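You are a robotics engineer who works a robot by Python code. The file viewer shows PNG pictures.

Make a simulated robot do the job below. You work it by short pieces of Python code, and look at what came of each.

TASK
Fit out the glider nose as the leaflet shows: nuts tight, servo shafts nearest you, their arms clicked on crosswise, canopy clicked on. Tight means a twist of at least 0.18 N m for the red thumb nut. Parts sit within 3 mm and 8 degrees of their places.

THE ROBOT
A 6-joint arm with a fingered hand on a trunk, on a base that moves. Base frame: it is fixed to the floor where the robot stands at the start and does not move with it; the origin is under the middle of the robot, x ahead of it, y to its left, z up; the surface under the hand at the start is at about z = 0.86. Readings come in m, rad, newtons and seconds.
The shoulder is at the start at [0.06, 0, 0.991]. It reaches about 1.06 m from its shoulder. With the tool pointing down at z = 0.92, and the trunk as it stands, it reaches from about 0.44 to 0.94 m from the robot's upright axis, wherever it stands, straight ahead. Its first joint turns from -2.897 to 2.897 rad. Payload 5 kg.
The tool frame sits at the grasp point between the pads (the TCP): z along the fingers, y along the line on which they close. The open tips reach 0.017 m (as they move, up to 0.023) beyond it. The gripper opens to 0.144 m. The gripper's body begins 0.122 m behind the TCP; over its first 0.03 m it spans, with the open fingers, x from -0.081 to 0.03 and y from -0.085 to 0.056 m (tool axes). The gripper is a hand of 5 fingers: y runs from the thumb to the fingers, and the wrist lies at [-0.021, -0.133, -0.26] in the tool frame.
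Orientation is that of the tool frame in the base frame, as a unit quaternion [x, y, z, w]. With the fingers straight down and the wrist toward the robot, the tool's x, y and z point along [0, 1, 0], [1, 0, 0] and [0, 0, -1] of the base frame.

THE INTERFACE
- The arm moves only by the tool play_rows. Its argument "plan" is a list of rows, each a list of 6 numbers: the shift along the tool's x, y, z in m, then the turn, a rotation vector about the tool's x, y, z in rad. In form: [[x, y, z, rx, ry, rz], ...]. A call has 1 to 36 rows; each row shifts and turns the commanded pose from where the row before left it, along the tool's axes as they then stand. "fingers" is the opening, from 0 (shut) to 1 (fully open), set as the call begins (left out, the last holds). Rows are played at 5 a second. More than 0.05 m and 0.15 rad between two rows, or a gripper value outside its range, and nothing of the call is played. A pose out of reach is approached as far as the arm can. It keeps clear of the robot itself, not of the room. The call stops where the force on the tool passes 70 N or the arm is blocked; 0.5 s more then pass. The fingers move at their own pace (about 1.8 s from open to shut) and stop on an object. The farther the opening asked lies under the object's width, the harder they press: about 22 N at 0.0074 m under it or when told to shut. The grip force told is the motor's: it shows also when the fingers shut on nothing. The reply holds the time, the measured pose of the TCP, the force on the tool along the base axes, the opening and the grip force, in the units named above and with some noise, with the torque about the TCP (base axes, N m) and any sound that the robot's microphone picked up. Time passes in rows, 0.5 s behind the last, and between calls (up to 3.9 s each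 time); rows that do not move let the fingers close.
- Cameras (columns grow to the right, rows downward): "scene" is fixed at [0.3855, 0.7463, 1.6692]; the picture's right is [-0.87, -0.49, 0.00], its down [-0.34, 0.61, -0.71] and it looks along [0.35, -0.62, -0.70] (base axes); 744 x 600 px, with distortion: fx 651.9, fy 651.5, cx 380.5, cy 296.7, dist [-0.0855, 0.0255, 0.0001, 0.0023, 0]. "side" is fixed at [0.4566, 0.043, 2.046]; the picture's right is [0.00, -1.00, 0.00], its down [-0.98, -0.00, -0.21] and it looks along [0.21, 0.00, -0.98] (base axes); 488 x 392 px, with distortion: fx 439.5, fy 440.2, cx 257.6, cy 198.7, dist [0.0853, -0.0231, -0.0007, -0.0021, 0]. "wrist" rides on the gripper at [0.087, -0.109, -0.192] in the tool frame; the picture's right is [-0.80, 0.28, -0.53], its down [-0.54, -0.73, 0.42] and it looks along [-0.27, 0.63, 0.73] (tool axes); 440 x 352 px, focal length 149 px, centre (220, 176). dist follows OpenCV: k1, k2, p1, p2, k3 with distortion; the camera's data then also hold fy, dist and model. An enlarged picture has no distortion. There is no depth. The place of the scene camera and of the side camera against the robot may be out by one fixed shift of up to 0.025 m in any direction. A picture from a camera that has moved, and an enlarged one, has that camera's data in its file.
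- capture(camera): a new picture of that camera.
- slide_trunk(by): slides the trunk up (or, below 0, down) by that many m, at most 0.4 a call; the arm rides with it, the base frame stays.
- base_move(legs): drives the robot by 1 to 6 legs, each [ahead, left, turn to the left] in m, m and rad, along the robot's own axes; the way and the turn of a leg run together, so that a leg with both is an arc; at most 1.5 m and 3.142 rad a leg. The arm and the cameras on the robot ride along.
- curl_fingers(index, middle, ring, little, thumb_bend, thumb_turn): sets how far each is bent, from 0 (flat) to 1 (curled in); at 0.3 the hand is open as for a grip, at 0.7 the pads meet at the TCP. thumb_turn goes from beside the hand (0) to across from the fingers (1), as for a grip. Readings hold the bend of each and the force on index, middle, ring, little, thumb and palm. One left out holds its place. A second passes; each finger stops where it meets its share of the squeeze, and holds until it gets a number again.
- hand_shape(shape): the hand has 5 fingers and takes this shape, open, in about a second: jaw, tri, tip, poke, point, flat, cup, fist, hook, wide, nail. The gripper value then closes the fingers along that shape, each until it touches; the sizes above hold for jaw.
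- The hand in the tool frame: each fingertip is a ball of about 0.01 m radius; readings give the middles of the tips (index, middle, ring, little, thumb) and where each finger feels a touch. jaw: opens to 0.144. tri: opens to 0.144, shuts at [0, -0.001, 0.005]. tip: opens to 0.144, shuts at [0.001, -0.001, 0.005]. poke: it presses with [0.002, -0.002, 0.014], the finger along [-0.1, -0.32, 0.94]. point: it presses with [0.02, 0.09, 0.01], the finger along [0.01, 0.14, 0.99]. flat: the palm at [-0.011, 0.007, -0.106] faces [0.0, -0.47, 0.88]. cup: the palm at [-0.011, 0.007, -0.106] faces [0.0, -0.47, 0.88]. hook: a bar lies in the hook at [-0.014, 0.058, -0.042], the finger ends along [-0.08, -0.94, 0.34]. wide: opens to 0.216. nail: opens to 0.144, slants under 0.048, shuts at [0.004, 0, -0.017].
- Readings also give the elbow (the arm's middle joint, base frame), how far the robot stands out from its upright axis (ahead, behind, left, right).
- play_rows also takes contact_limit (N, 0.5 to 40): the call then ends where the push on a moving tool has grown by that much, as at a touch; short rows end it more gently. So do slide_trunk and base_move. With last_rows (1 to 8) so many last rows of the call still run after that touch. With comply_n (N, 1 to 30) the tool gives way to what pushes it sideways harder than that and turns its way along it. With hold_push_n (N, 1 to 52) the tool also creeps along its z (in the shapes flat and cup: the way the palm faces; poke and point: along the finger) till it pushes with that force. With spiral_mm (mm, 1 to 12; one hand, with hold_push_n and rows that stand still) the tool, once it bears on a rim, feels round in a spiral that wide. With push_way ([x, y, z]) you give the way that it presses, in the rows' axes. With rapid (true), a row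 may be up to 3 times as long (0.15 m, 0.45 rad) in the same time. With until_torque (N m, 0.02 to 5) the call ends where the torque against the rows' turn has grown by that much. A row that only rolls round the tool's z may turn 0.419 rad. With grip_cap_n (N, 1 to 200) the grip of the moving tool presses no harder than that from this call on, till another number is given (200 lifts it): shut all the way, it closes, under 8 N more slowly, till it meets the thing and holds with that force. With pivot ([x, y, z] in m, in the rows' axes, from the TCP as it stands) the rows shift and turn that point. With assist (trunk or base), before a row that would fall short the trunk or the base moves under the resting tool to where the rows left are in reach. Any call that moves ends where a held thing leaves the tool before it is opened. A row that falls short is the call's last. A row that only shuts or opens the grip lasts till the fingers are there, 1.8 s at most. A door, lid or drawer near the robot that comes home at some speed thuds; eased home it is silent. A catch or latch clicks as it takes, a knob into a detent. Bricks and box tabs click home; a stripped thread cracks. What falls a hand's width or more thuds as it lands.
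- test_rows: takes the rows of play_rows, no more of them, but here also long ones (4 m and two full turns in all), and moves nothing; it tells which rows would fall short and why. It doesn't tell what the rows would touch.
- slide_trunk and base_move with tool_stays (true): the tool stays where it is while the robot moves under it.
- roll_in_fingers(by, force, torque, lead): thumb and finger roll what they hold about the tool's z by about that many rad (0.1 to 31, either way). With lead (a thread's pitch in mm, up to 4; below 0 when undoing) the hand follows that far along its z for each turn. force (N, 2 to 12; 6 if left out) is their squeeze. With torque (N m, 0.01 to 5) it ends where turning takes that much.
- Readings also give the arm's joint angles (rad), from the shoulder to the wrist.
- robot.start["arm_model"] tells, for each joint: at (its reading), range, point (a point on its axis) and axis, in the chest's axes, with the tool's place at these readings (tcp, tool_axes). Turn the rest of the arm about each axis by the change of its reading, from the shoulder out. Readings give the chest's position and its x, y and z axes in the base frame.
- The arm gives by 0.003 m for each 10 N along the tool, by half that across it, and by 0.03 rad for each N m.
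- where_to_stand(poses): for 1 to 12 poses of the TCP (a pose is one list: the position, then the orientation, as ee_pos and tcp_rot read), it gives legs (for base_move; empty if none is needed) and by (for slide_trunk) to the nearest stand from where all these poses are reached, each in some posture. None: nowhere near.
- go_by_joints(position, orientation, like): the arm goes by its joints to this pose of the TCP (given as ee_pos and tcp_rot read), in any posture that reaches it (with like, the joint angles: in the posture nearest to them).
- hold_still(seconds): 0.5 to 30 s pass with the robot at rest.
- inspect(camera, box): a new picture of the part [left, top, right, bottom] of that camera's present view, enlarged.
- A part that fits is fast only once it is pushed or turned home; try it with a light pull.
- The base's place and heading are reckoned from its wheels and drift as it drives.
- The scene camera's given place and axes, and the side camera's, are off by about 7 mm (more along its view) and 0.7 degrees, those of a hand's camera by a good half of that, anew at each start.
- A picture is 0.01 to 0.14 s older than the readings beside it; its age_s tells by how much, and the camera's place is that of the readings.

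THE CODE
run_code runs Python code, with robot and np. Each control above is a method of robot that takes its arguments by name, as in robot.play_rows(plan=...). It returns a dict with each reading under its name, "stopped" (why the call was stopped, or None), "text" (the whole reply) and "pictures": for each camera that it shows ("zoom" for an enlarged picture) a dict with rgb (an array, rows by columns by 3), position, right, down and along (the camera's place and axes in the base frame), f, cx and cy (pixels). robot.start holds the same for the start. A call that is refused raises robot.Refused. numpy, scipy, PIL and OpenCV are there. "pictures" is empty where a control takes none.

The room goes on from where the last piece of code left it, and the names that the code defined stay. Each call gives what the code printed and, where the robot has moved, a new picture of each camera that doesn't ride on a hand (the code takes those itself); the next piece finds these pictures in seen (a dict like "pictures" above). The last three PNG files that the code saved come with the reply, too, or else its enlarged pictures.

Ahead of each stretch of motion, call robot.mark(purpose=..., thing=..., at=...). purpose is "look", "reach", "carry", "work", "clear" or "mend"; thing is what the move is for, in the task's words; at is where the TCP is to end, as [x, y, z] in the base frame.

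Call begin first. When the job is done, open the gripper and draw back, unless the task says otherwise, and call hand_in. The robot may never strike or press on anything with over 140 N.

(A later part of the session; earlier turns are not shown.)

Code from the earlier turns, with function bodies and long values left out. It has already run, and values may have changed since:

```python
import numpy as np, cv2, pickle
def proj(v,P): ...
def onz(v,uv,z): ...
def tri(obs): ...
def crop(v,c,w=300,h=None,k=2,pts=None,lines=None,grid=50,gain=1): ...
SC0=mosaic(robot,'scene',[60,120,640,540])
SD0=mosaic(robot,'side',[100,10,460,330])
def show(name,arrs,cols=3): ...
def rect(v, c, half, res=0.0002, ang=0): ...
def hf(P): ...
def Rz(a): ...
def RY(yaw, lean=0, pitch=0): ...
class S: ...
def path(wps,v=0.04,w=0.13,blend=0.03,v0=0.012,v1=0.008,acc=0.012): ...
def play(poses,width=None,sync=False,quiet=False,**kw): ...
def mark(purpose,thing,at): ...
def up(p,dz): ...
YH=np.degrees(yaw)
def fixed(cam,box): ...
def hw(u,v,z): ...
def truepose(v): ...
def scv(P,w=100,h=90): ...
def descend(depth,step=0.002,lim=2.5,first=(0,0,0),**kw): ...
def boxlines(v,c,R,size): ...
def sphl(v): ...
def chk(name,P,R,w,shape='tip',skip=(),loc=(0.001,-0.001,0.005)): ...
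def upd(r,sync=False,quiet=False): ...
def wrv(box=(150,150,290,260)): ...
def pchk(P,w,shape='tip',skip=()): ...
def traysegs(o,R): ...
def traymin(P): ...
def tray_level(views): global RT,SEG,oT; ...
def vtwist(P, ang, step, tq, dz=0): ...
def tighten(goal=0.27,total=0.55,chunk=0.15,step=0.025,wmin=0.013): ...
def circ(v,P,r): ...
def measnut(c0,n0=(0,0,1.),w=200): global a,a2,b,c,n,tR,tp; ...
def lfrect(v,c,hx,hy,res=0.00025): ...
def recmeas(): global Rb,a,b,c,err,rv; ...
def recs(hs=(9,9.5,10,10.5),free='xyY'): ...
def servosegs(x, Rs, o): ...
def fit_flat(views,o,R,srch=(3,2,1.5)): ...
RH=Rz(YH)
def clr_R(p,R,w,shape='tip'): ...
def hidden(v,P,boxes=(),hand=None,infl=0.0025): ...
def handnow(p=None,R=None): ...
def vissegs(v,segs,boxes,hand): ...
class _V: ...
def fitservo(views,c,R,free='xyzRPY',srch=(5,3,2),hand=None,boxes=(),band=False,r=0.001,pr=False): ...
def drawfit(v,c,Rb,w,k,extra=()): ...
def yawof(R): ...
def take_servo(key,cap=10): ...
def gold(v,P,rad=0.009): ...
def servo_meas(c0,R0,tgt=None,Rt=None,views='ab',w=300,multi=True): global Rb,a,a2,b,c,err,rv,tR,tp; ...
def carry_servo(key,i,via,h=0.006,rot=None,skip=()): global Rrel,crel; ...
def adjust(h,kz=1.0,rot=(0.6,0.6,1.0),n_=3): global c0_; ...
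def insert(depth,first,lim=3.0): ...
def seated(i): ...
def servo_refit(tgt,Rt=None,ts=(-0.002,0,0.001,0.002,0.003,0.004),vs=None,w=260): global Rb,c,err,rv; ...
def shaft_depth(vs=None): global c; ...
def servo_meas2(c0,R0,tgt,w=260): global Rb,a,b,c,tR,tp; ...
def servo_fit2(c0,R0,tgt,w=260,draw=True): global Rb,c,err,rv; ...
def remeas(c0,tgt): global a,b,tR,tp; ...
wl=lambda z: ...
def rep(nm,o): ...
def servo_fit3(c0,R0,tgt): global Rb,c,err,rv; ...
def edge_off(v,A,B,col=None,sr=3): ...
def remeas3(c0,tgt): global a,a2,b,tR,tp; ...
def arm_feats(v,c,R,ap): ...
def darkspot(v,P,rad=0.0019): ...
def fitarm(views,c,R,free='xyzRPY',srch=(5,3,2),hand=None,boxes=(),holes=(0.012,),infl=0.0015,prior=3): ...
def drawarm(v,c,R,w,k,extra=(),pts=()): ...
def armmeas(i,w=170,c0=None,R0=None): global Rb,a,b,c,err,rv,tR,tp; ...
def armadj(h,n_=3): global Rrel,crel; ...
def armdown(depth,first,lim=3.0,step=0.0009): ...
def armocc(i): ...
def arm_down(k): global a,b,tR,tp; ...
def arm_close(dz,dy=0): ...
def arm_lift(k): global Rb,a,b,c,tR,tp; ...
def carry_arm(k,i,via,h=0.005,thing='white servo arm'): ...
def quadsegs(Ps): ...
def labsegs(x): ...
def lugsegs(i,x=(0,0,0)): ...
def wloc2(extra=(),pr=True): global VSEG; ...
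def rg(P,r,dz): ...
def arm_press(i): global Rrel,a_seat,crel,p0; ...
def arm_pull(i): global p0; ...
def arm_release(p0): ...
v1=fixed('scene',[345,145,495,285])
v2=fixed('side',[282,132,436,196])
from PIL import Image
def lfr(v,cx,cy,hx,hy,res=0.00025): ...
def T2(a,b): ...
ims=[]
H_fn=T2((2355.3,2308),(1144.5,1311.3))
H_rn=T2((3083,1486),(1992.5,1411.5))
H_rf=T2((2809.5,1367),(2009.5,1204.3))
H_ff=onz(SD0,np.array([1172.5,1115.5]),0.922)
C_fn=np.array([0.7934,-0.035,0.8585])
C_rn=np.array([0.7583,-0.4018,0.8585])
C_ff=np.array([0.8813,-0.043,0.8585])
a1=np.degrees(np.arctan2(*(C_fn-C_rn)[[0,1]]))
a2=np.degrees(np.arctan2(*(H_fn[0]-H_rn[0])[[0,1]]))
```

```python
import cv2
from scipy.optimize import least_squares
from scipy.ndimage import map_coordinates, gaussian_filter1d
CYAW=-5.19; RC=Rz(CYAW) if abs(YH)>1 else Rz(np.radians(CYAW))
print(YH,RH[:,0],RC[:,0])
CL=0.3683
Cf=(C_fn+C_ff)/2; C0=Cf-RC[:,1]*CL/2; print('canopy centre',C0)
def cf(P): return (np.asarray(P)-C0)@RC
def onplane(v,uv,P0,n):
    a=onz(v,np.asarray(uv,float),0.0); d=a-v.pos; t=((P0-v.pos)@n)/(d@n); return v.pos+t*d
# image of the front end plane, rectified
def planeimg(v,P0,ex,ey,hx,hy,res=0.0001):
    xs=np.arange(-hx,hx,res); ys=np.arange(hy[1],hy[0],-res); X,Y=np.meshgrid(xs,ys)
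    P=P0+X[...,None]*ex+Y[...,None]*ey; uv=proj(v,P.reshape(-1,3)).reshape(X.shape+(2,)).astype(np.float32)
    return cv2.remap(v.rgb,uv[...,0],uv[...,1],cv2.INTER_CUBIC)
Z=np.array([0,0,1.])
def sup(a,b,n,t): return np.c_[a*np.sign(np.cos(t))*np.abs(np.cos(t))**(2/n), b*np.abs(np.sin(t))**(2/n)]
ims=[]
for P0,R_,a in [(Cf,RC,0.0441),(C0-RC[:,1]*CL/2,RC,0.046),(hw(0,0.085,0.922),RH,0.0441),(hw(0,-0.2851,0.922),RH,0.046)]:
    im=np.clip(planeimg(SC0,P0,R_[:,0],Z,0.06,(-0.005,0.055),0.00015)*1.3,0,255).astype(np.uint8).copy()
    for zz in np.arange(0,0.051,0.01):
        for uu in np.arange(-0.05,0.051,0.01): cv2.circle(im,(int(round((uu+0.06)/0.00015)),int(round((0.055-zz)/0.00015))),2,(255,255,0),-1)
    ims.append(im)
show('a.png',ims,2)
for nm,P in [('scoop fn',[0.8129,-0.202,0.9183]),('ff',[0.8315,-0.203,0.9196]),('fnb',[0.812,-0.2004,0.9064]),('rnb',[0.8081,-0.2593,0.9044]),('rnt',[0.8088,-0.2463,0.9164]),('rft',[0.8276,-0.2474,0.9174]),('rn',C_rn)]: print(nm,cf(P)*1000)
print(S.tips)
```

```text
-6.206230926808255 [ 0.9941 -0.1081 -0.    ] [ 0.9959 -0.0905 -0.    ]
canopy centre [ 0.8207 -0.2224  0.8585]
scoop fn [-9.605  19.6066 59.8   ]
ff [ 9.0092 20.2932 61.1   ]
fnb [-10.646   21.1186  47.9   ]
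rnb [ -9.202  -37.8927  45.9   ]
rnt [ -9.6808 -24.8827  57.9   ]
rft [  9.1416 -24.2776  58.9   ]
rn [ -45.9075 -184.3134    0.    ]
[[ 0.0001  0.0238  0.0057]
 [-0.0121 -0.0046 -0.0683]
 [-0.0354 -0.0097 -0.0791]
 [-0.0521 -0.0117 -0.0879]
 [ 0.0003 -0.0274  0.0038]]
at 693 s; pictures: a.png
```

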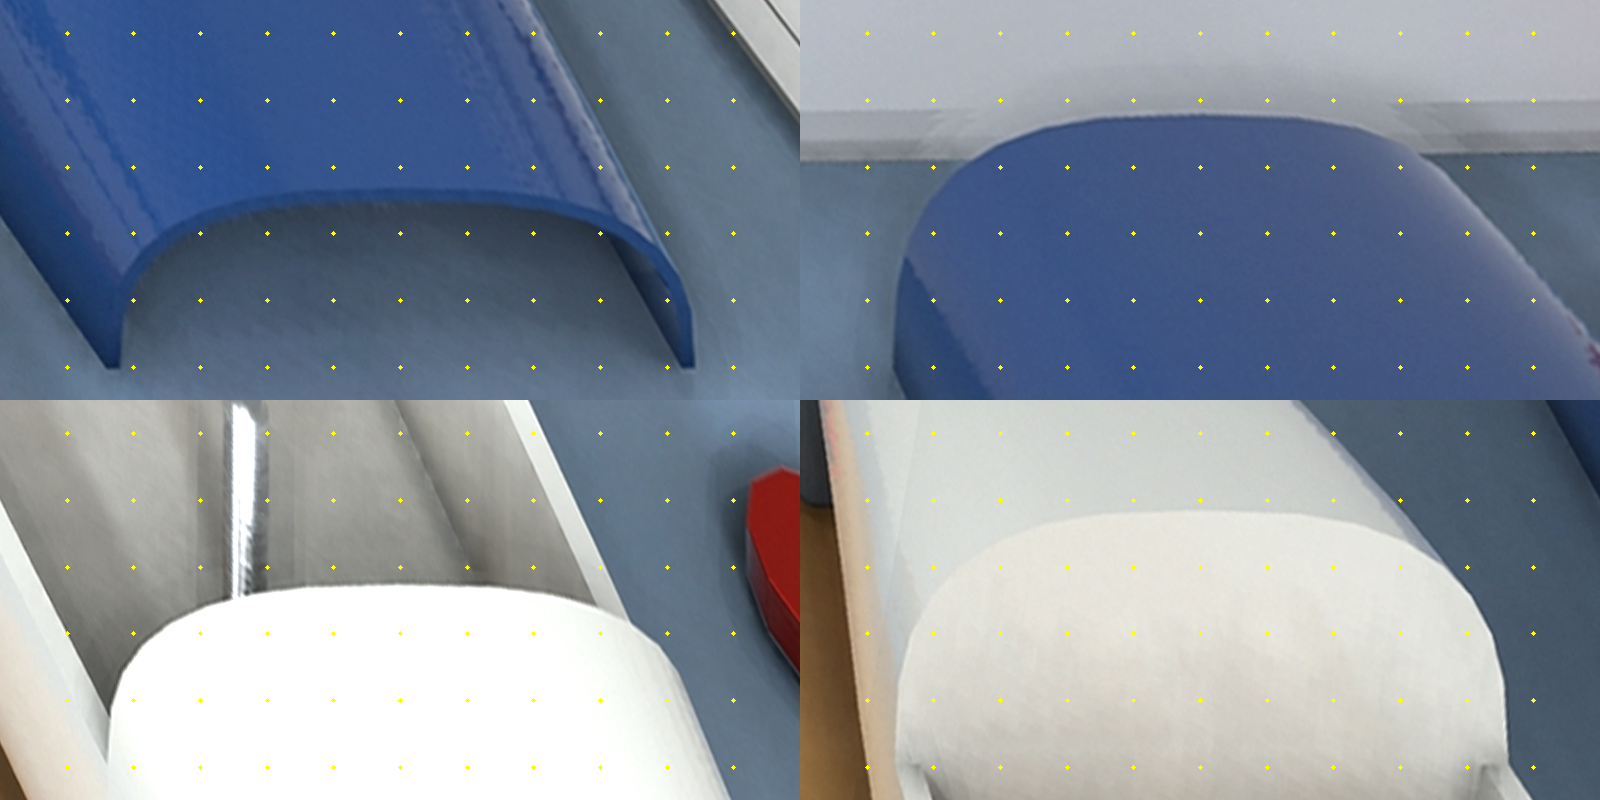

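```python
def samp(v,uv):
    return np.stack([map_coordinates(v.rgb[...,c],[uv[...,1],uv[...,0]],order=1,output=float) for c in range(3)],-1)
def esearch(v,p,N,sr,sig=1.0,sign=0):
    """strongest colour step along N (N points out of the canopy); sign=1: outside brighter"""
    s=np.arange(-sr-3,sr+3.01,0.25); uv=p[:,None,:]+s[None,:,None]*N[:,None,:]; T=np.c_[-N[:,1],N[:,0]]
    I=sum(samp(v,uv+k*T[:,None,:]) for k in (-1.5,0,1.5))/3
    G=gaussian_filter1d(I,sig*4,axis=1,order=1)*4
    g=(G[...,0]+G[...,1])/2*sign if sign else np.linalg.norm(G,axis=-1)/1.7
    g[:,np.abs(s)>sr]=-1; j=g.argmax(1); return p+s[j][:,None]*N, g[np.arange(len(p)),j], s[j]
vs=np.linspace(-0.18,0.18,37); wg=np.interp(vs,[-0.184,-0.12,-0.05,0.05,0.12,0.184],[0.046,0.0525,0.054,0.054,0.051,0.044])
W=[]
for V_ in (SC0,SD0):
    P=C0+np.c_[-wg,vs,0*vs]@RC.T; p=proj(V_,P); t=np.gradient(p,axis=0); t/=np.linalg.norm(t,axis=1)[:,None]; N=np.c_[-t[:,1],t[:,0]]
    N*=np.sign(np.sum(N*(proj(V_,P-0.001*RC[:,0])-p),1))[:,None]
    q,g,s=esearch(V_,p,N,8,sign=1); Q=np.array([cf(onz(V_,x,0.8585)) for x in q]); W.append(Q)
    print(np.round(-Q[:,0]*1000,1)); print(np.round(g,1))
Q=np.vstack(W); wpoly=np.polyfit(np.r_[Q[:,1],[0.184]*4,[-0.184]*4],np.r_[-Q[:,0],[0.0441]*4,[0.0459]*4],6); print(np.round((np.polyval(wpoly,Q[:,1])+Q[:,0])*1000,1))
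PG=C0+RC@[0,-0.002,0]; PG[2]=0.8585+0.047+0.0165
print('grasp',PG)
for nm,P,R_ in [('above',up(PG,0.06),RY(CYAW)),('grasp',PG,RY(CYAW)),('high',up(PG,0.12),RY(CYAW)),('over hull',hw(0,-0.102,PG[2]+0.0635+0.05),RY(YH)),('seat',hw(0,-0.102,PG[2]+0.0635),RY(YH))]:
    chk(nm,P,R_,0.03,'tip',('canopy',))
```

```text
[46.6 47.7 48.7 49.7 50.4 51.1 51.5 51.9 52.2 52.4 52.5 52.6 52.7 52.8 52.9 53.  53.  53.1 53.1 53.  52.9 52.8 52.7 52.5 52.4 52.2 52.1 51.8 51.5 51.2 50.9 50.3 49.5 48.5 47.4 46.1 44.8]
[ 9.9 10.4 10.4  9.3 10.2  9.2  8.4 10.2  9.7  8.2  7.8  9.7  9.   9.3  9.7  9.1 10.3 11.9 12.4 10.8 10.3 11.1 11.  13.4 12.9 11.5 12.2 12.7 13.3 13.  14.1 14.1 14.1 14.9 13.5 15.4 15.7]
[46.8 47.8 48.8 49.7 50.6 51.2 51.7 52.  52.3 52.4 52.6 52.7 52.8 52.9 53.  53.2 53.  53.2 53.2 53.2 53.  52.9 52.8 52.7 52.5 52.3 52.1 51.8 51.5 51.2 50.9 50.1 49.4 48.6 47.4 46.1 44.8]
[10.1 11.1 11.9  9.7 10.  10.5  8.7  9.4  9.2  7.7  7.1  9.5  8.8  8.2  8.   9.2  9.9 11.4 10.8 10.4 11.6 10.5 10.6 12.  10.9 11.6  9.6 11.  11.5 10.7 12.2 11.2 11.8 11.3 11.2 13.9 14.1]
[-0.1  0.1  0.1  0.1  0.1 -0.  -0.  -0.  -0.   0.1  0.1  0.2  0.2  0.1  0.1 -0.  -0.  -0.  -0.   0.   0.   0.1  0.1  0.1  0.1  0.1  0.1  0.   0.1 -0.1 -0.2 -0.1 -0.1  0.   0.1  0.1 -0.1 -0.2  0.
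  0.1  0.1 -0.1 -0.2 -0.1 -0.1 -0.1  0.  -0.   0.   0.1  0.  -0.  -0.1  0.  -0.1 -0.1 -0.2 -0.1 -0.1 -0.  -0.   0.   0.   0.   0.1  0.1 -0.  -0.2 -0.   0.   0.   0.2  0.1 -0. ]
grasp [ 0.8205 -0.2244  0.922 ]
above [(92, 'tail', 15), (95, 'leaflet', 3), (117, 'hull2', 13)] ['0.000 e1.34 w1.01 r-1.1']
grasp [(64, 'tail', 19), (65, 'leaflet', 3), (84, 'board', 12)] ['0.000 e1.44 w0.87 r-1.1']
high [(125, 'leaflet', 3), (126, 'tail', 12), (148, 'wall', 72)] ['0.000 e1.20 w1.16 r-1.1']
over hull [(77, 'armon0', 12), (78, 'armon1', 12), (82, 'sv0', 0)] ['0.000 e2.08 w0.89 r-0.6']
seat [(28, 'armon0', 12), (30, 'armon1', 12), (32, 'sv0', 0)] ['0.000 e2.18 w0.75 r-0.6']
at 693 s; pictures: none, as the robot has not moved
```

```python
RG=RY(CYAW); PA=up(PG,0.04)
p0=S.cp.copy(); R0_=S.cR.copy()
mark('clear','white servo arm',up(p0,0.024))
lift=[(up(p0,z),R0_) for z in (0.004,0.012,0.024)]
_cp,_cR=S.cp.copy(),S.cR.copy(); S.cp=up(p0,0.024)
P_=path([(np.array([0.70,-0.02,1.005]),RY(-5.8,2)),(np.array([0.80,-0.19,0.995]),RG),(PA,RG)],v0=0.018)
S.cp,S.cR=_cp,_cR
print(len(P_)); pchk(P_,0.03,'tip',())
mark('reach','blue canopy',PA)
r=play(lift+P_,width=0.05)
r=robot.hand_shape(shape='tri'); upd(r); print(r['text'][:900])
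print(S.tips)
```

```text
11
rows 11 clear ((31, 'armon0', 12), 0) every row is in reach
t 697.2 p [ 0.8226 -0.223   0.9614] err mm [ 2.1  1.4 -0.6] rot [0. 3. 4.] F [-0.3, 0.4, 0.7] T [-0.01, -0.05, 0.03] w 0.0478 g 0.1 ff [0.0, 0.0, 0.0, 0.0, 0.0, 0.0] stop None ["joints allow a turn about the tool's z of: [2.269, -1.047]"]
t 698.1 p [ 0.8226 -0.2231  0.9614] err mm [ 2.1  1.3 -0.6] rot [0. 3. 4.] F [-0.3, -0.2, -0.3] T [0.0, -0.02, 0.02] w 0.1409 g 0.1 ff [0.0, 0.0, 0.0, 0.1, 0.1, 0.0] stop None []
t: 698.1
ee_pos: [0.8211, -0.2226, 0.9614]
tcp_rot: [0.737, 0.676, -0.001, -0.001]
ft_force: [-0.3, -0.2, -0.3]
ft_torque: [0.0, -0.02, 0.02]
grip_width: 0.1409
gripper_force: 0.1
shape: tri
bend: [0.31, 0.33, 0.95, 0.96, 0.31, 0.98]
finger forces: [0.0, 0.0, 0.0, 0.1, 0.1, 0.0]
fingertips: [[0.0121, 0.0779, 0.0062], [-0.0131, 0.0769, 0.0056], [-0.0354, -0.0097, -0.0791], [-0.051, -0.0125, -0.0881], [0.0003, -0.0817, 0.0024]]
joint angles: [0.693, 0.447, 0.0, 1.389, 0.236, 0.948, -1.105]
elbow: [0.3713, 0.0269, 1.2927]
trunk travel left (down, up): [-0.4, 0.19]
robot x, y, heading: [0.1655, 0.1515, 0.003]
stands out: [0.758, 0.319, 0.319, 0.463]
chest position: [0.1685, 0.1466, 0.9904]
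chest axes: [[1.0, 0.0025, -0.0011], [-0.0025, 1.0, 0.0007], [0.0011, -0.0007, 1.0]]
[[ 0.0121  0.0779  0.0062]
 [-0.0131  0.0769  0.0056]
 [-0.0354 -0.0097 -0.0791]
 [-0.051  -0.0125 -0.0881]
 [ 0.0003 -0.0817  0.0024]]
at 698 s; pictures: scene, side
```

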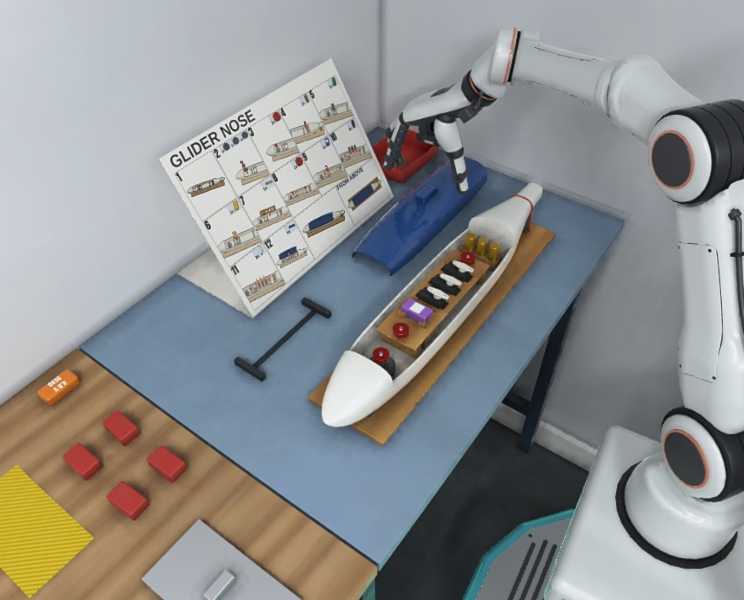

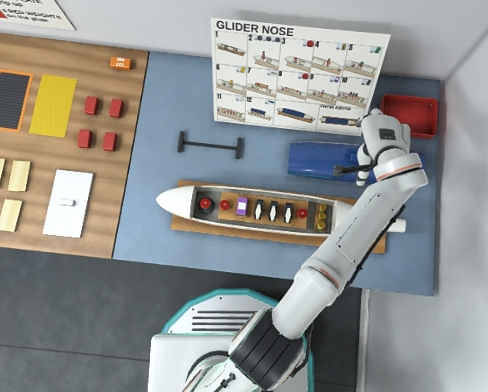

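```python
vs_=fixed('scene',[345,220,515,380]); vd_=fixed('side',[188,180,342,240])
Ls=[];Ld=[]
for i in range(3): Ls+=boxlines(vs_,*seated(i)); Ld+=boxlines(vd_,*seated(i))
show('a.png',[crop(vs_,proj(vs_,hw(0,-0.1,0.925)),900,900,k=1.6,gain=1.25,lines=Ls,grid=100)],1)
show('b.png',[rect(vd_,hw(0,-0.1,0.945),(0.2,0.065),0.00025,0) if False else crop(vd_,proj(vd_,hw(0,-0.099,0.925)),900,300,k=1.8,gain=1.2,grid=100)],1)
Image.fromarray(np.vstack([lfr(SC0,0.0,0.062,0.21,0.042,0.00026),lfr(SC0,0.0,-0.015,0.21,0.042,0.00026),lfr(SC0,0.0,-0.098,0.21,0.045,0.00026)])).save('c.png')
```

```text
at 698 s; pictures: a.png, b.png, c.png
```

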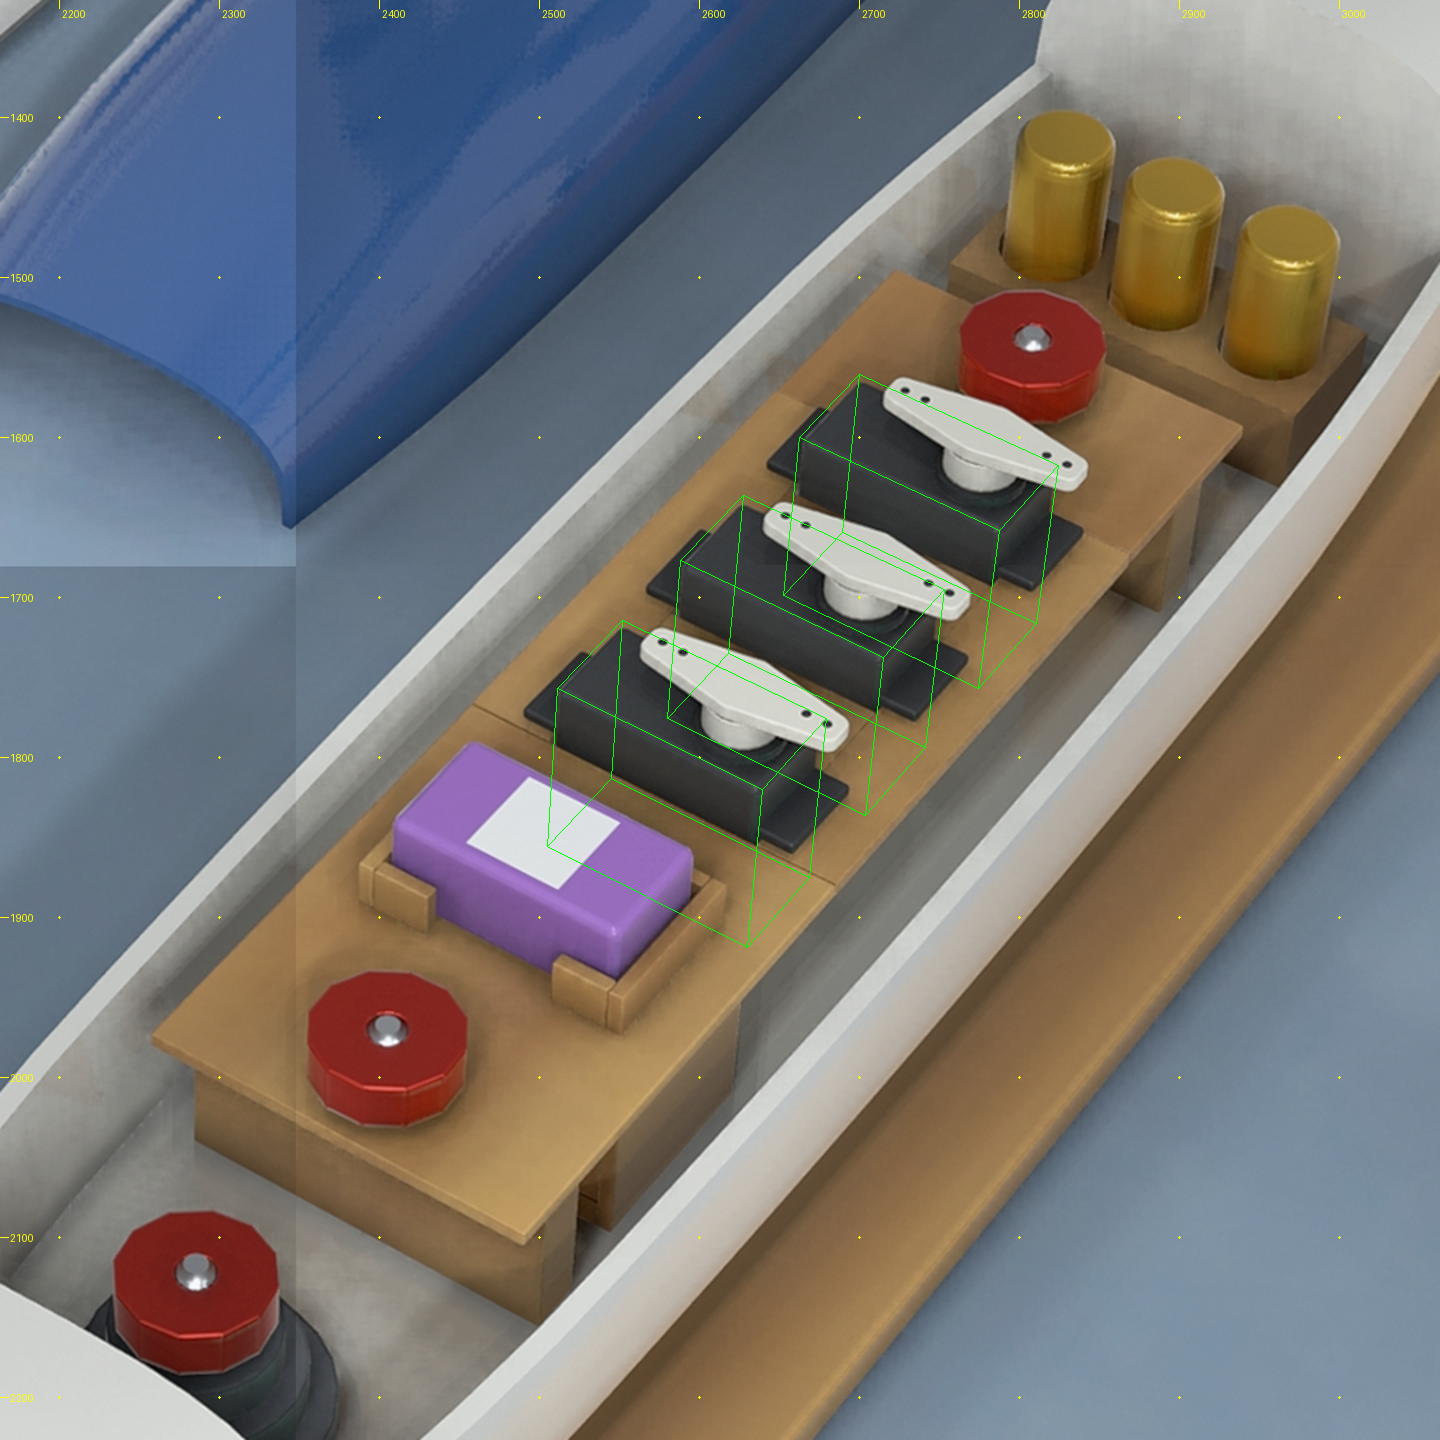

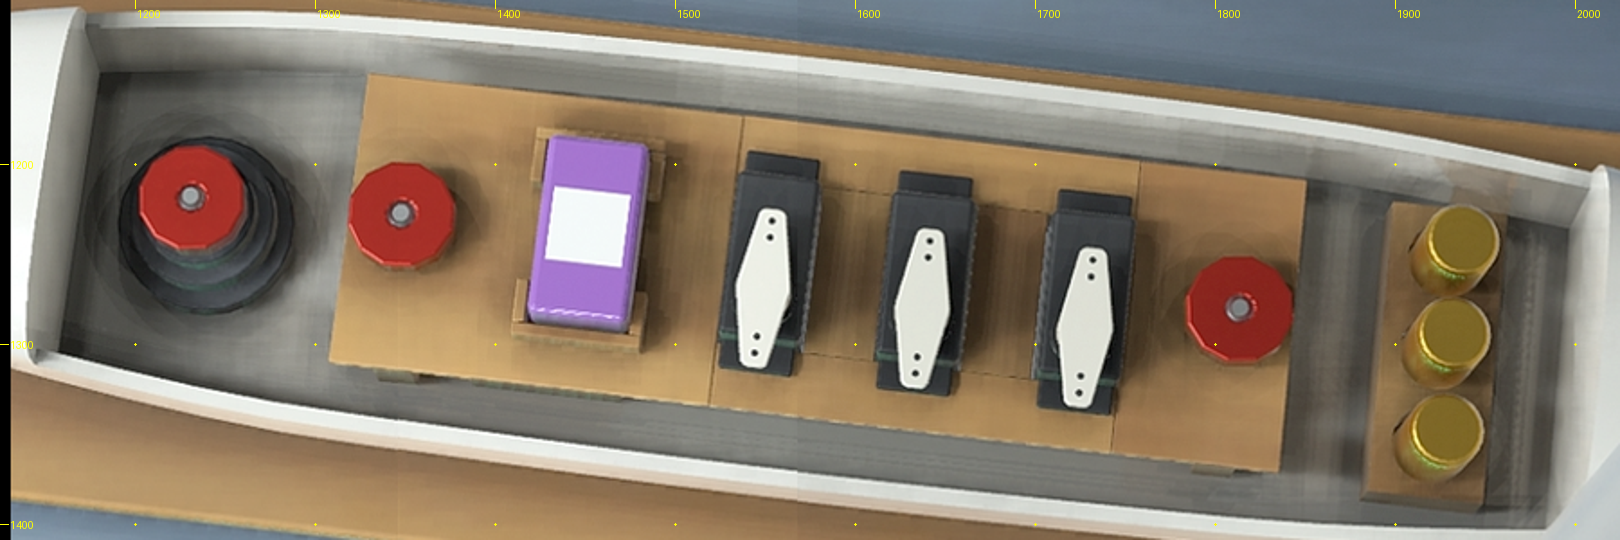

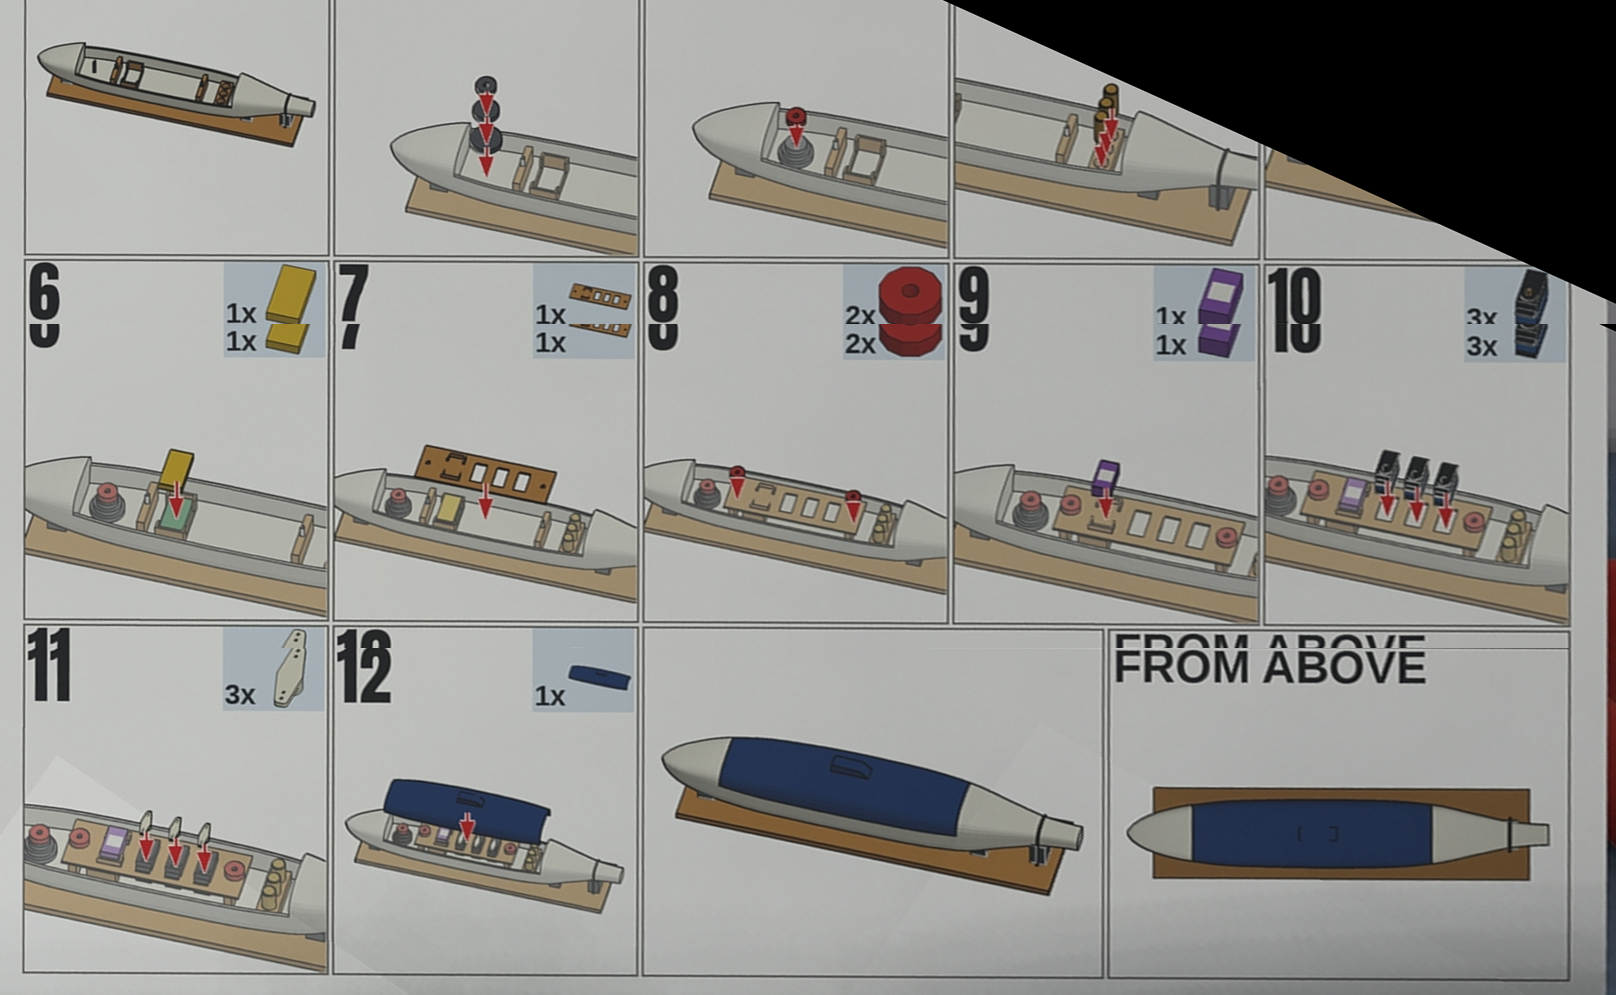

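```python
tt=np.linspace(0.02,np.pi-0.02,400)
def resample(P,step):
    d=np.r_[0,np.cumsum(np.linalg.norm(np.diff(P,axis=0),axis=1))]; s=np.arange(step/2,d[-1],step); return np.c_[[np.interp(s,d,P[:,k]) for k in range(3)]].T
def arch(a,b,n,v,step=0.003):
    q=sup(a,b,n,tt); return resample(np.c_[q[:,0],np.full(len(q),v),q[:,1]],step)
def fitarch(V_,P0,R_,a,b,n,umax,sr=3):
    for it in range(3):
        A=arch(a,b,n,0); A=A[A[:,0]<umax]; P=P0+A@R_.T; p=proj(V_,P); t=np.gradient(p,axis=0); t/=np.linalg.norm(t,axis=1)[:,None]; N=np.c_[-t[:,1],t[:,0]]
        q,g,s=esearch(V_,p,N,sr); Q=np.array([(onplane(V_,x,P0,R_[:,1])-P0)@R_ for x in q])
        f=lambda x:((np.abs(Q[:,0]/x[0])**x[2]+np.abs(Q[:,2]/x[1])**x[2])**(1/x[2])-1)*35
        o=least_squares(f,[a,b,n],loss='soft_l1',f_scale=0.1); a,b,n=o.x
    print(a,b,n,np.round(np.std(o.fun),3)); return a,b,n
AR=fitarch(SC0,C0-RC[:,1]*CL/2,RC,0.046,0.038,3,0.03)
AF=fitarch(SC0,hw(0,0.085,0.922),RH,0.044,0.0275,3,0.03)
_=fitarch(SC0,hw(0,-0.2851,0.922),RH,0.046,0.0385,3,0.05)
vv=np.linspace(-0.181,0.181,74)
CM={'near':np.c_[-np.polyval(wpoly,vv),vv,0*vv],'front':arch(0.0441,0.0270,AF[2],CL/2),'rear':arch(0.0459,AR[1],AR[2],-CL/2),
    'frontin':arch(0.0421,0.0250,AF[2],CL/2)}
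SCOOP=np.array([[-0.01,0.021,0.0605],[0.01,0.021,0.0605],[0.01,-0.025,0.0585],[-0.01,-0.025,0.0585],[-0.01,0.021,0.0605],[-0.01,0.021,0.0475],[-0.01,-0.038,0.0459],[-0.01,-0.025,0.0585]])
def cpts(v,c,R_): return np.vstack([proj(v,c+CM[k]@R_.T) for k in ('near','front','rear')]+[proj(v,c+SCOOP@R_.T)])
vw=wrv((60,100,380,345))
print(vw.rgb.shape, vw.pos)
def dots(v,uv,c,w,h,k,gain=1.3,col=(255,255,0)):
    x0,y0=int(c[0]-w/2),int(c[1]-h/2); M=np.array([[k,0,-k*x0+ (k-1)/2],[0,k,-k*y0+(k-1)/2]],float)
    im=np.clip(cv2.warpAffine(v.rgb,M,(int(w*k),int(h*k)),flags=cv2.INTER_CUBIC)*float(gain),0,255).astype(np.uint8).copy()
    for p in uv: 
        q=M@[p[0],p[1],1]
        if np.all(np.abs(q)<1e4): cv2.circle(im,(int(q[0]*8),int(q[1]*8)),10,col,-1,cv2.LINE_AA,3)
    return im
uv=cpts(vw,C0,RC); print(uv.min(0),uv.max(0))
Image.fromarray(dots(vw,uv,(1320,1330),1920,1470,0.8)).save('a.png')
```

```text
0.04600588711120759 0.037814898963035144 2.868532401556624 0.054
0.04385556201751387 0.027258558572122515 2.886333731072866 0.063
0.04595000406468602 0.03837090256504257 2.878857544338481 0.085
(2112, 2640, 3) [ 0.7174 -0.1246  1.1539]
[498.1021 909.3704] [1623.0495 1666.6756]
at 698 s; pictures: a.png
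```

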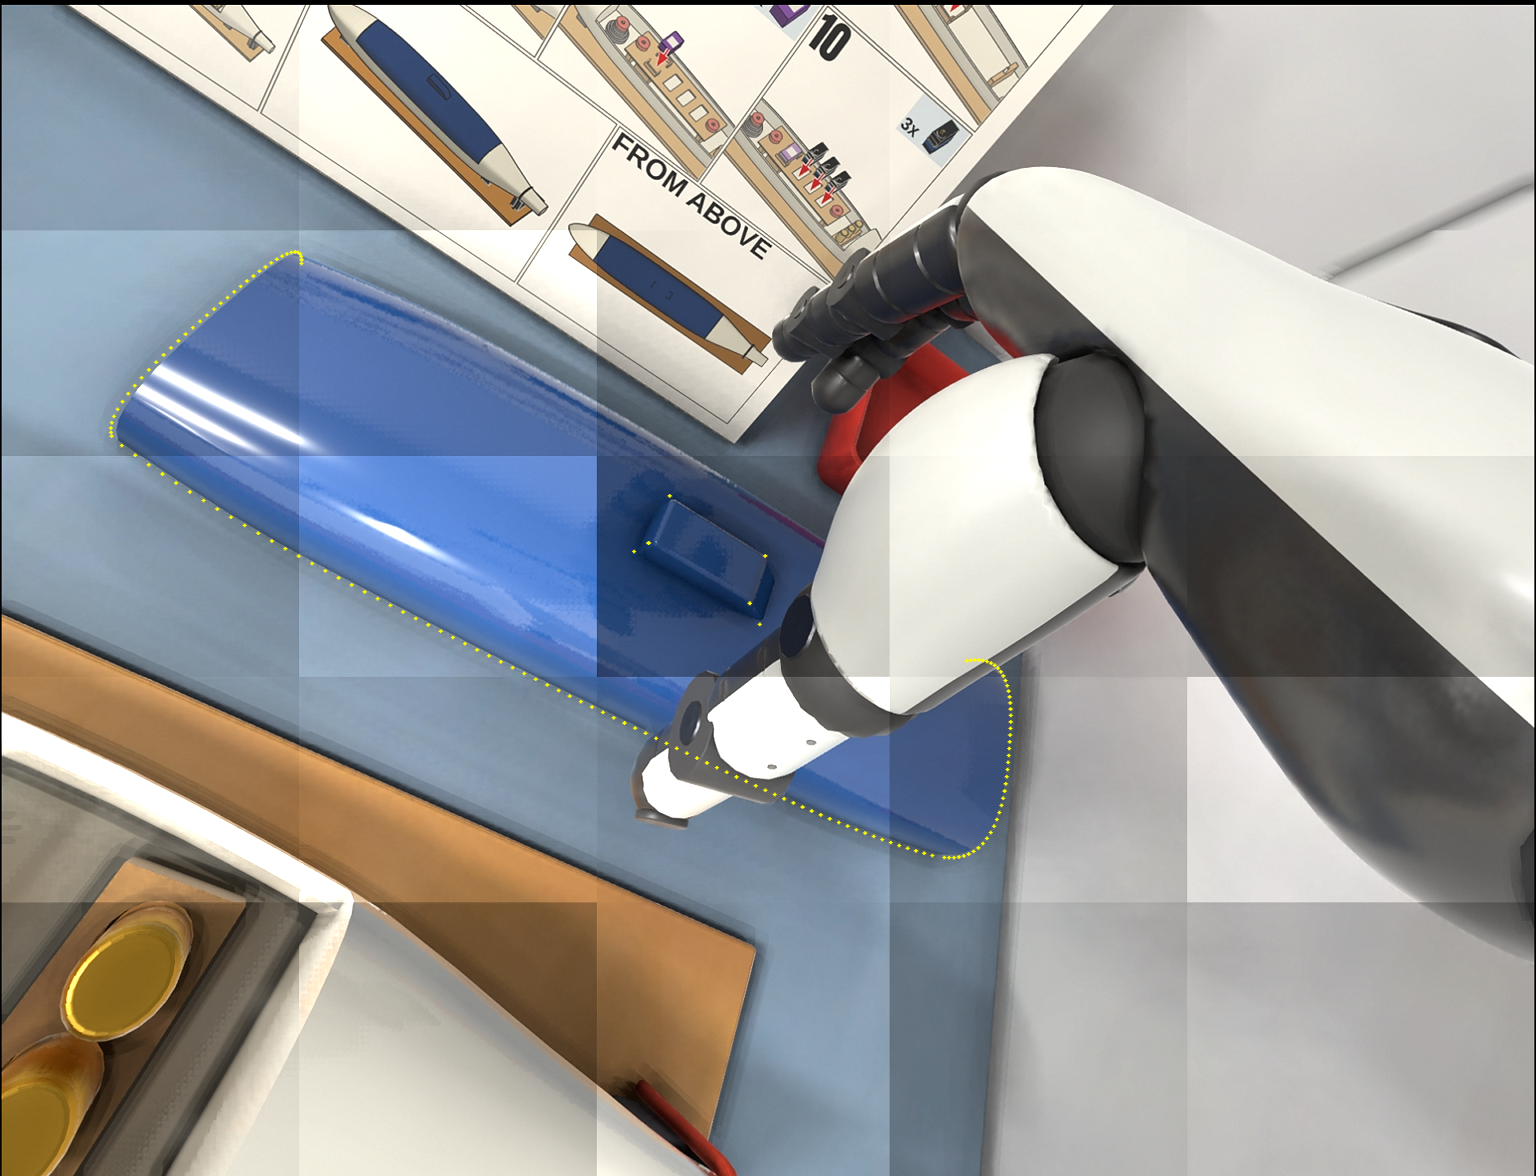

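```python
from scipy.spatial.transform import Rotation as Rot
def isblue(I): return (I[...,2]>1.45*I[...,0])&(I[...,2]>1.15*I[...,1])
def cobs(v,c,R_,keys,sr):
    out=[]
    for k in keys:
        M=CM[k]
        if k=='near': n3=np.tile([-1.,0,0],(len(M),1)); inn=M+[0,0,0.002]
        else: inn=M+[0,-0.002*np.sign(M[0,1]),0]
        if k=='frontin': inn=M*[1.045,1,1.08]
        P=c+M@R_.T; p=proj(v,P); t=np.gradient(p,axis=0); t/=np.linalg.norm(t,axis=1)[:,None]; N=np.c_[-t[:,1],t[:,0]]
        d=np.sum(N*(proj(v,c+inn@R_.T)-p),1); N*=-np.sign(d)[:,None]
        ok=np.ones(len(M),bool)
        if k in('front','rear'):
            a,b,n=(0.0441,0.027,2.88) if k=='front' else (0.046,0.038,2.87)
            g=np.c_[np.sign(M[:,0])*np.abs(M[:,0]/a)**(n-1)/a,0*M[:,0],np.abs(M[:,2]/b)**(n-1)/b]; g/=np.linalg.norm(g,axis=1)[:,None]
            g[:,1]=0.2*np.sign(M[0,1]); e=v.pos-P; e/=np.linalg.norm(e,axis=1)[:,None]
            ok&=np.sum((g@R_.T)*e,1)>0.15
        q,g,s=esearch(v,p,N,sr)
        Ii=samp(v,q-3*N); Io=samp(v,q+3*N)
        bi=Ii[:,2]/(Ii[:,0]+3); bo=Io[:,2]/(Io[:,0]+3)
        ok&=(g>4)&(np.abs(s)<sr-0.3)&(bi>1.3)&(bi>bo+0.12)&(Io.sum(1)>0)&(Ii.sum(1)>0)
        out.append((v,M[ok],q[ok],N[ok],k))
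    return out
def cfit(views,c,R_,srs=(12,6,3),dof=6,pr=True):
    for sr in srs:
        obs=sum([cobs(v,c,R_,keys,sr) for v,keys in views],[])
        def f(x):
            Rn=Rot.from_rotvec(x[3:]).as_matrix()@R_; cn=c+x[:3]
            return np.concatenate([np.sum((proj(v,cn+M@Rn.T)-q)*N,1) for v,M,q,N,k in obs if len(M)]+[x[:3]*20,x[3:]*(3 if dof==6 else 1e4)])
        o=least_squares(f,np.zeros(6),loss='soft_l1',f_scale=0.5,x_scale=[1e-3]*3+[1e-2]*3)
        c=c+o.x[:3]; R_=Rot.from_rotvec(o.x[3:]).as_matrix()@R_
    if pr:
        print([(v.cam,k,len(M),round(float(np.median(np.abs(np.sum((proj(v,c+M@R_.T)-q)*N,1)))),2)) for v,M,q,N,k in obs if len(M)])
        sd=np.sqrt(np.diag(np.linalg.inv(o.jac.T@o.jac)))*0.7; print('sd mm',np.round(sd[:3]*1000,2),'deg',np.round(np.degrees(sd[3:]),2))
    return c,R_
for dof in (3,6):
    c_,R_=cfit([(vw,('near','front','rear'))],C0,RC,srs=(16,8,3),dof=dof); print((c_-C0)@RC*1000,np.degrees(Rot.from_matrix(RC.T@R_).as_rotvec()))
c2,R2=cfit([(SC0,('near','rear','frontin')),(SD0,('near','front','rear'))],C0,RC,srs=(4,3)); print((c2-C0)@RC*1000,np.degrees(Rot.from_matrix(RC.T@R2).as_rotvec()))
print('tool by camera',truepose(vw)[0],S.p,S.cp)
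Image.fromarray(dots(vw,cpts(vw,c_,R_),(1080,1290),1300,900,1.2)).save('a.png')
```

```text
[('wrist', 'near', 43, 0.17), ('wrist', 'front', 27, 0.04), ('wrist', 'rear', 8, 0.52)]
sd mm [0.04 0.05 0.13] deg [0.   0.   0.01]
[ 1.064  -0.7544 -1.2321] [-0.0016 -0.0002  0.0192]
[('wrist', 'near', 45, 0.26), ('wrist', 'front', 29, 0.03), ('wrist', 'rear', 8, 0.21)]
sd mm [0.13 0.24 0.29] deg [0.23 0.33 0.05]
[ 1.2736 -0.497  -1.4389] [-0.2717 -0.364   0.0442]
[('scene', 'near', 74, 0.24), ('scene', 'rear', 31, 0.21), ('scene', 'frontin', 29, 0.19), ('side', 'near', 74, 0.21), ('side', 'front', 35, 0.28), ('side', 'rear', 33, 0.25)]
sd mm [0.05 0.06 0.07] deg [0.02 0.11 0.01]
[-0.075   0.1713  0.0283] [-0.0272  0.1723 -0.0176]
tool by camera [ 0.8226 -0.2229  0.9598] [ 0.8226 -0.2231  0.9614] [ 0.8205 -0.2244  0.962 ]
at 698 s; pictures: a.png
```

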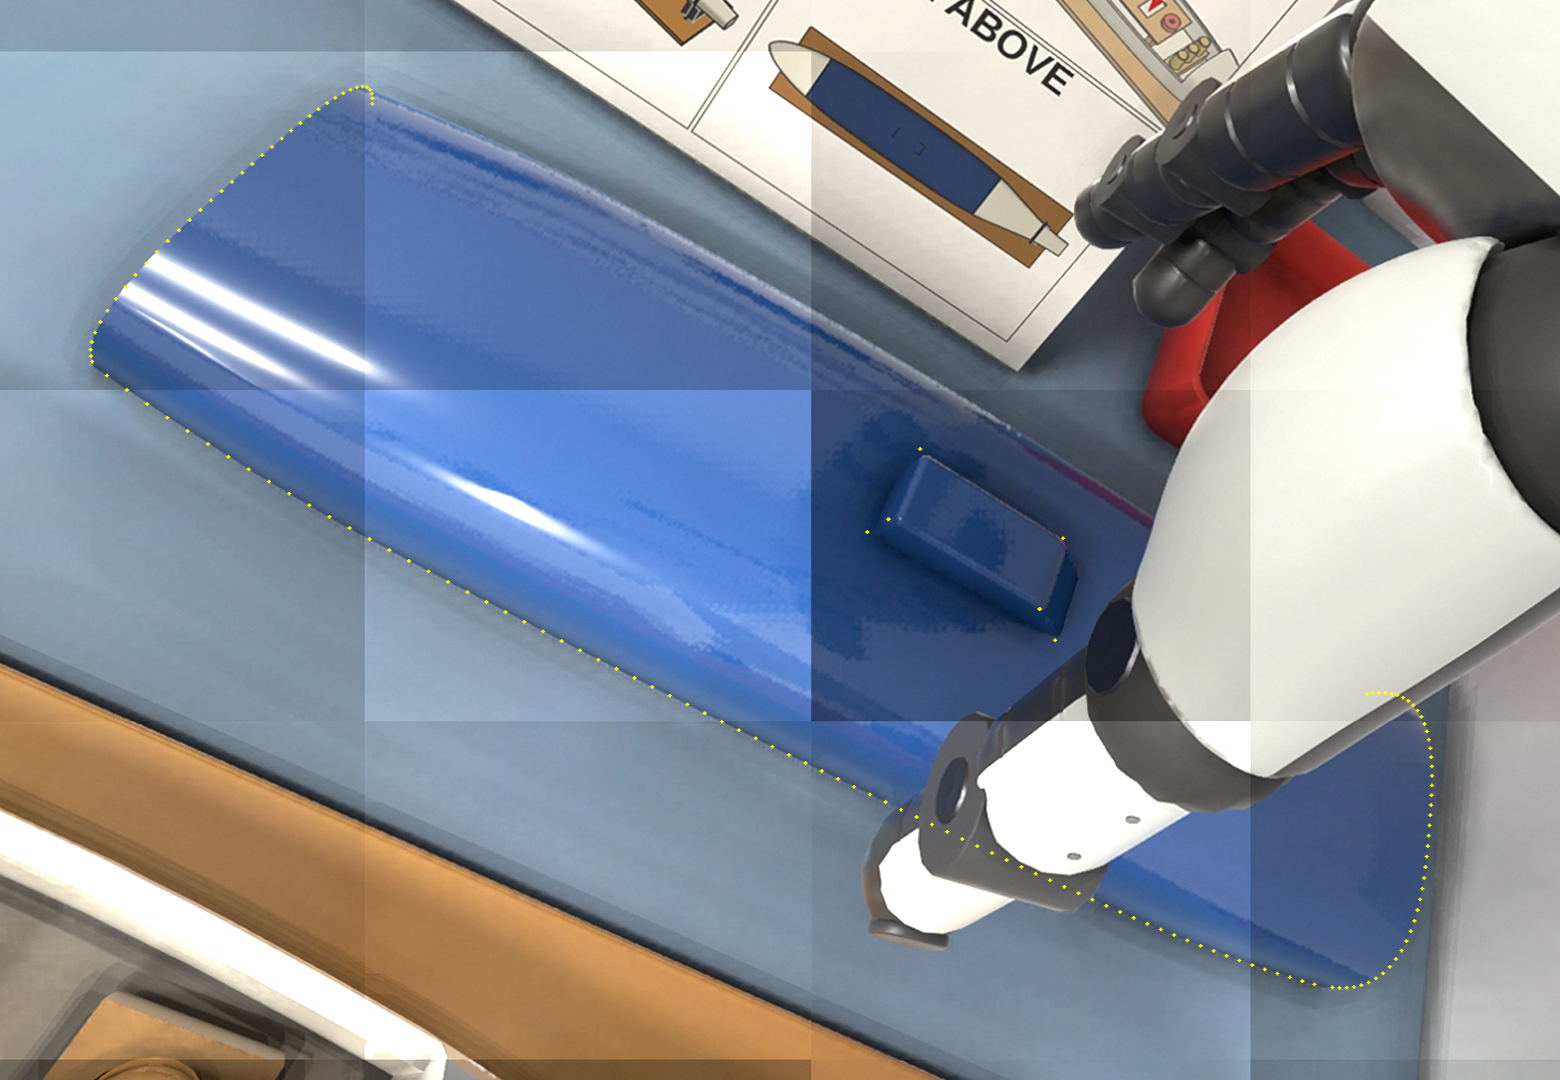

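```python
OFFC=np.array([0.0010,0.0022,-0.0009])
PC=PG+0.001*RC[:,0]-OFFC
mark('reach','blue canopy',PG)
zs=[0.038,0.034,0.029,0.023,0.017,0.012,0.008,0.005,0.003]
p_s=S.cp.copy()
poses=[(np.r_[p_s[:2]+(PC[:2]-p_s[:2])*min(1,(i+1)/4),PC[2]+z],RG) for i,z in enumerate(zs)]
r=play(poses,width=0.03); print(S.tips)
r=descend(0.006,step=0.0015,lim=3.0); print(S.tips)
v=scv(up(PG,0.0),70,70); w_=wrv((170,170,260,250))
show('a.png',[crop(v,proj(v,PG),360,k=2,gain=1.6),crop(w_,proj(w_,up(PG,-0.008)),360,k=2,gain=1.6)],2)
```

```text
t 700.4 p [ 0.8206 -0.2253  0.9253] err mm [ 0.1  1.4 -0.6] rot [0. 3. 4.] F [-0.5, -0.1, -1.0] T [-0.02, 0.03, 0.0] w 0.0284 g 0.2 ff [0.0, 0.1, 0.0, 0.0, 0.1, 0.0] stop None ["joints allow a turn about the tool's z of: [2.269, -1.047]"]
[[ 0.0114  0.0224  0.0057]
 [-0.0129  0.0216  0.0044]
 [-0.0351 -0.0101 -0.0793]
 [-0.0508 -0.0118 -0.089 ]
 [ 0.0012 -0.0217  0.0029]]
t 701.9 p [ 0.8212 -0.2248  0.9215] err mm [0. 0. 0.] rot [0. 0. 0.] F [-0.3, 1.6, 1.1] T [-0.01, -0.05, 0.04] w 0.0293 g 0.0 ff [0.0, 1.8, 0.1, 0.0, 0.1, 0.0] stop stopped in row 4: the force on the tool changed by as much as was asked; the commanded pose now lies on the row's line, as far along as the tool got ['touch: [-, [-0.0103, 0.0205, 0.0169], -, -, -]', "joints allow a turn about the tool's z of: [2.269, -1.047]", "stopped in row 4: the force on the tool changed by as much as was asked; the commanded pose now lies on the row's line, as far along as the tool got"]
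[[ 0.0118  0.0255  0.006 ]
 [-0.0116  0.0244  0.0056]
 [-0.034  -0.0099 -0.0777]
 [-0.0507 -0.0116 -0.0883]
 [-0.0002 -0.0261  0.0029]]
at 702 s; pictures: scene, side, a.png
```

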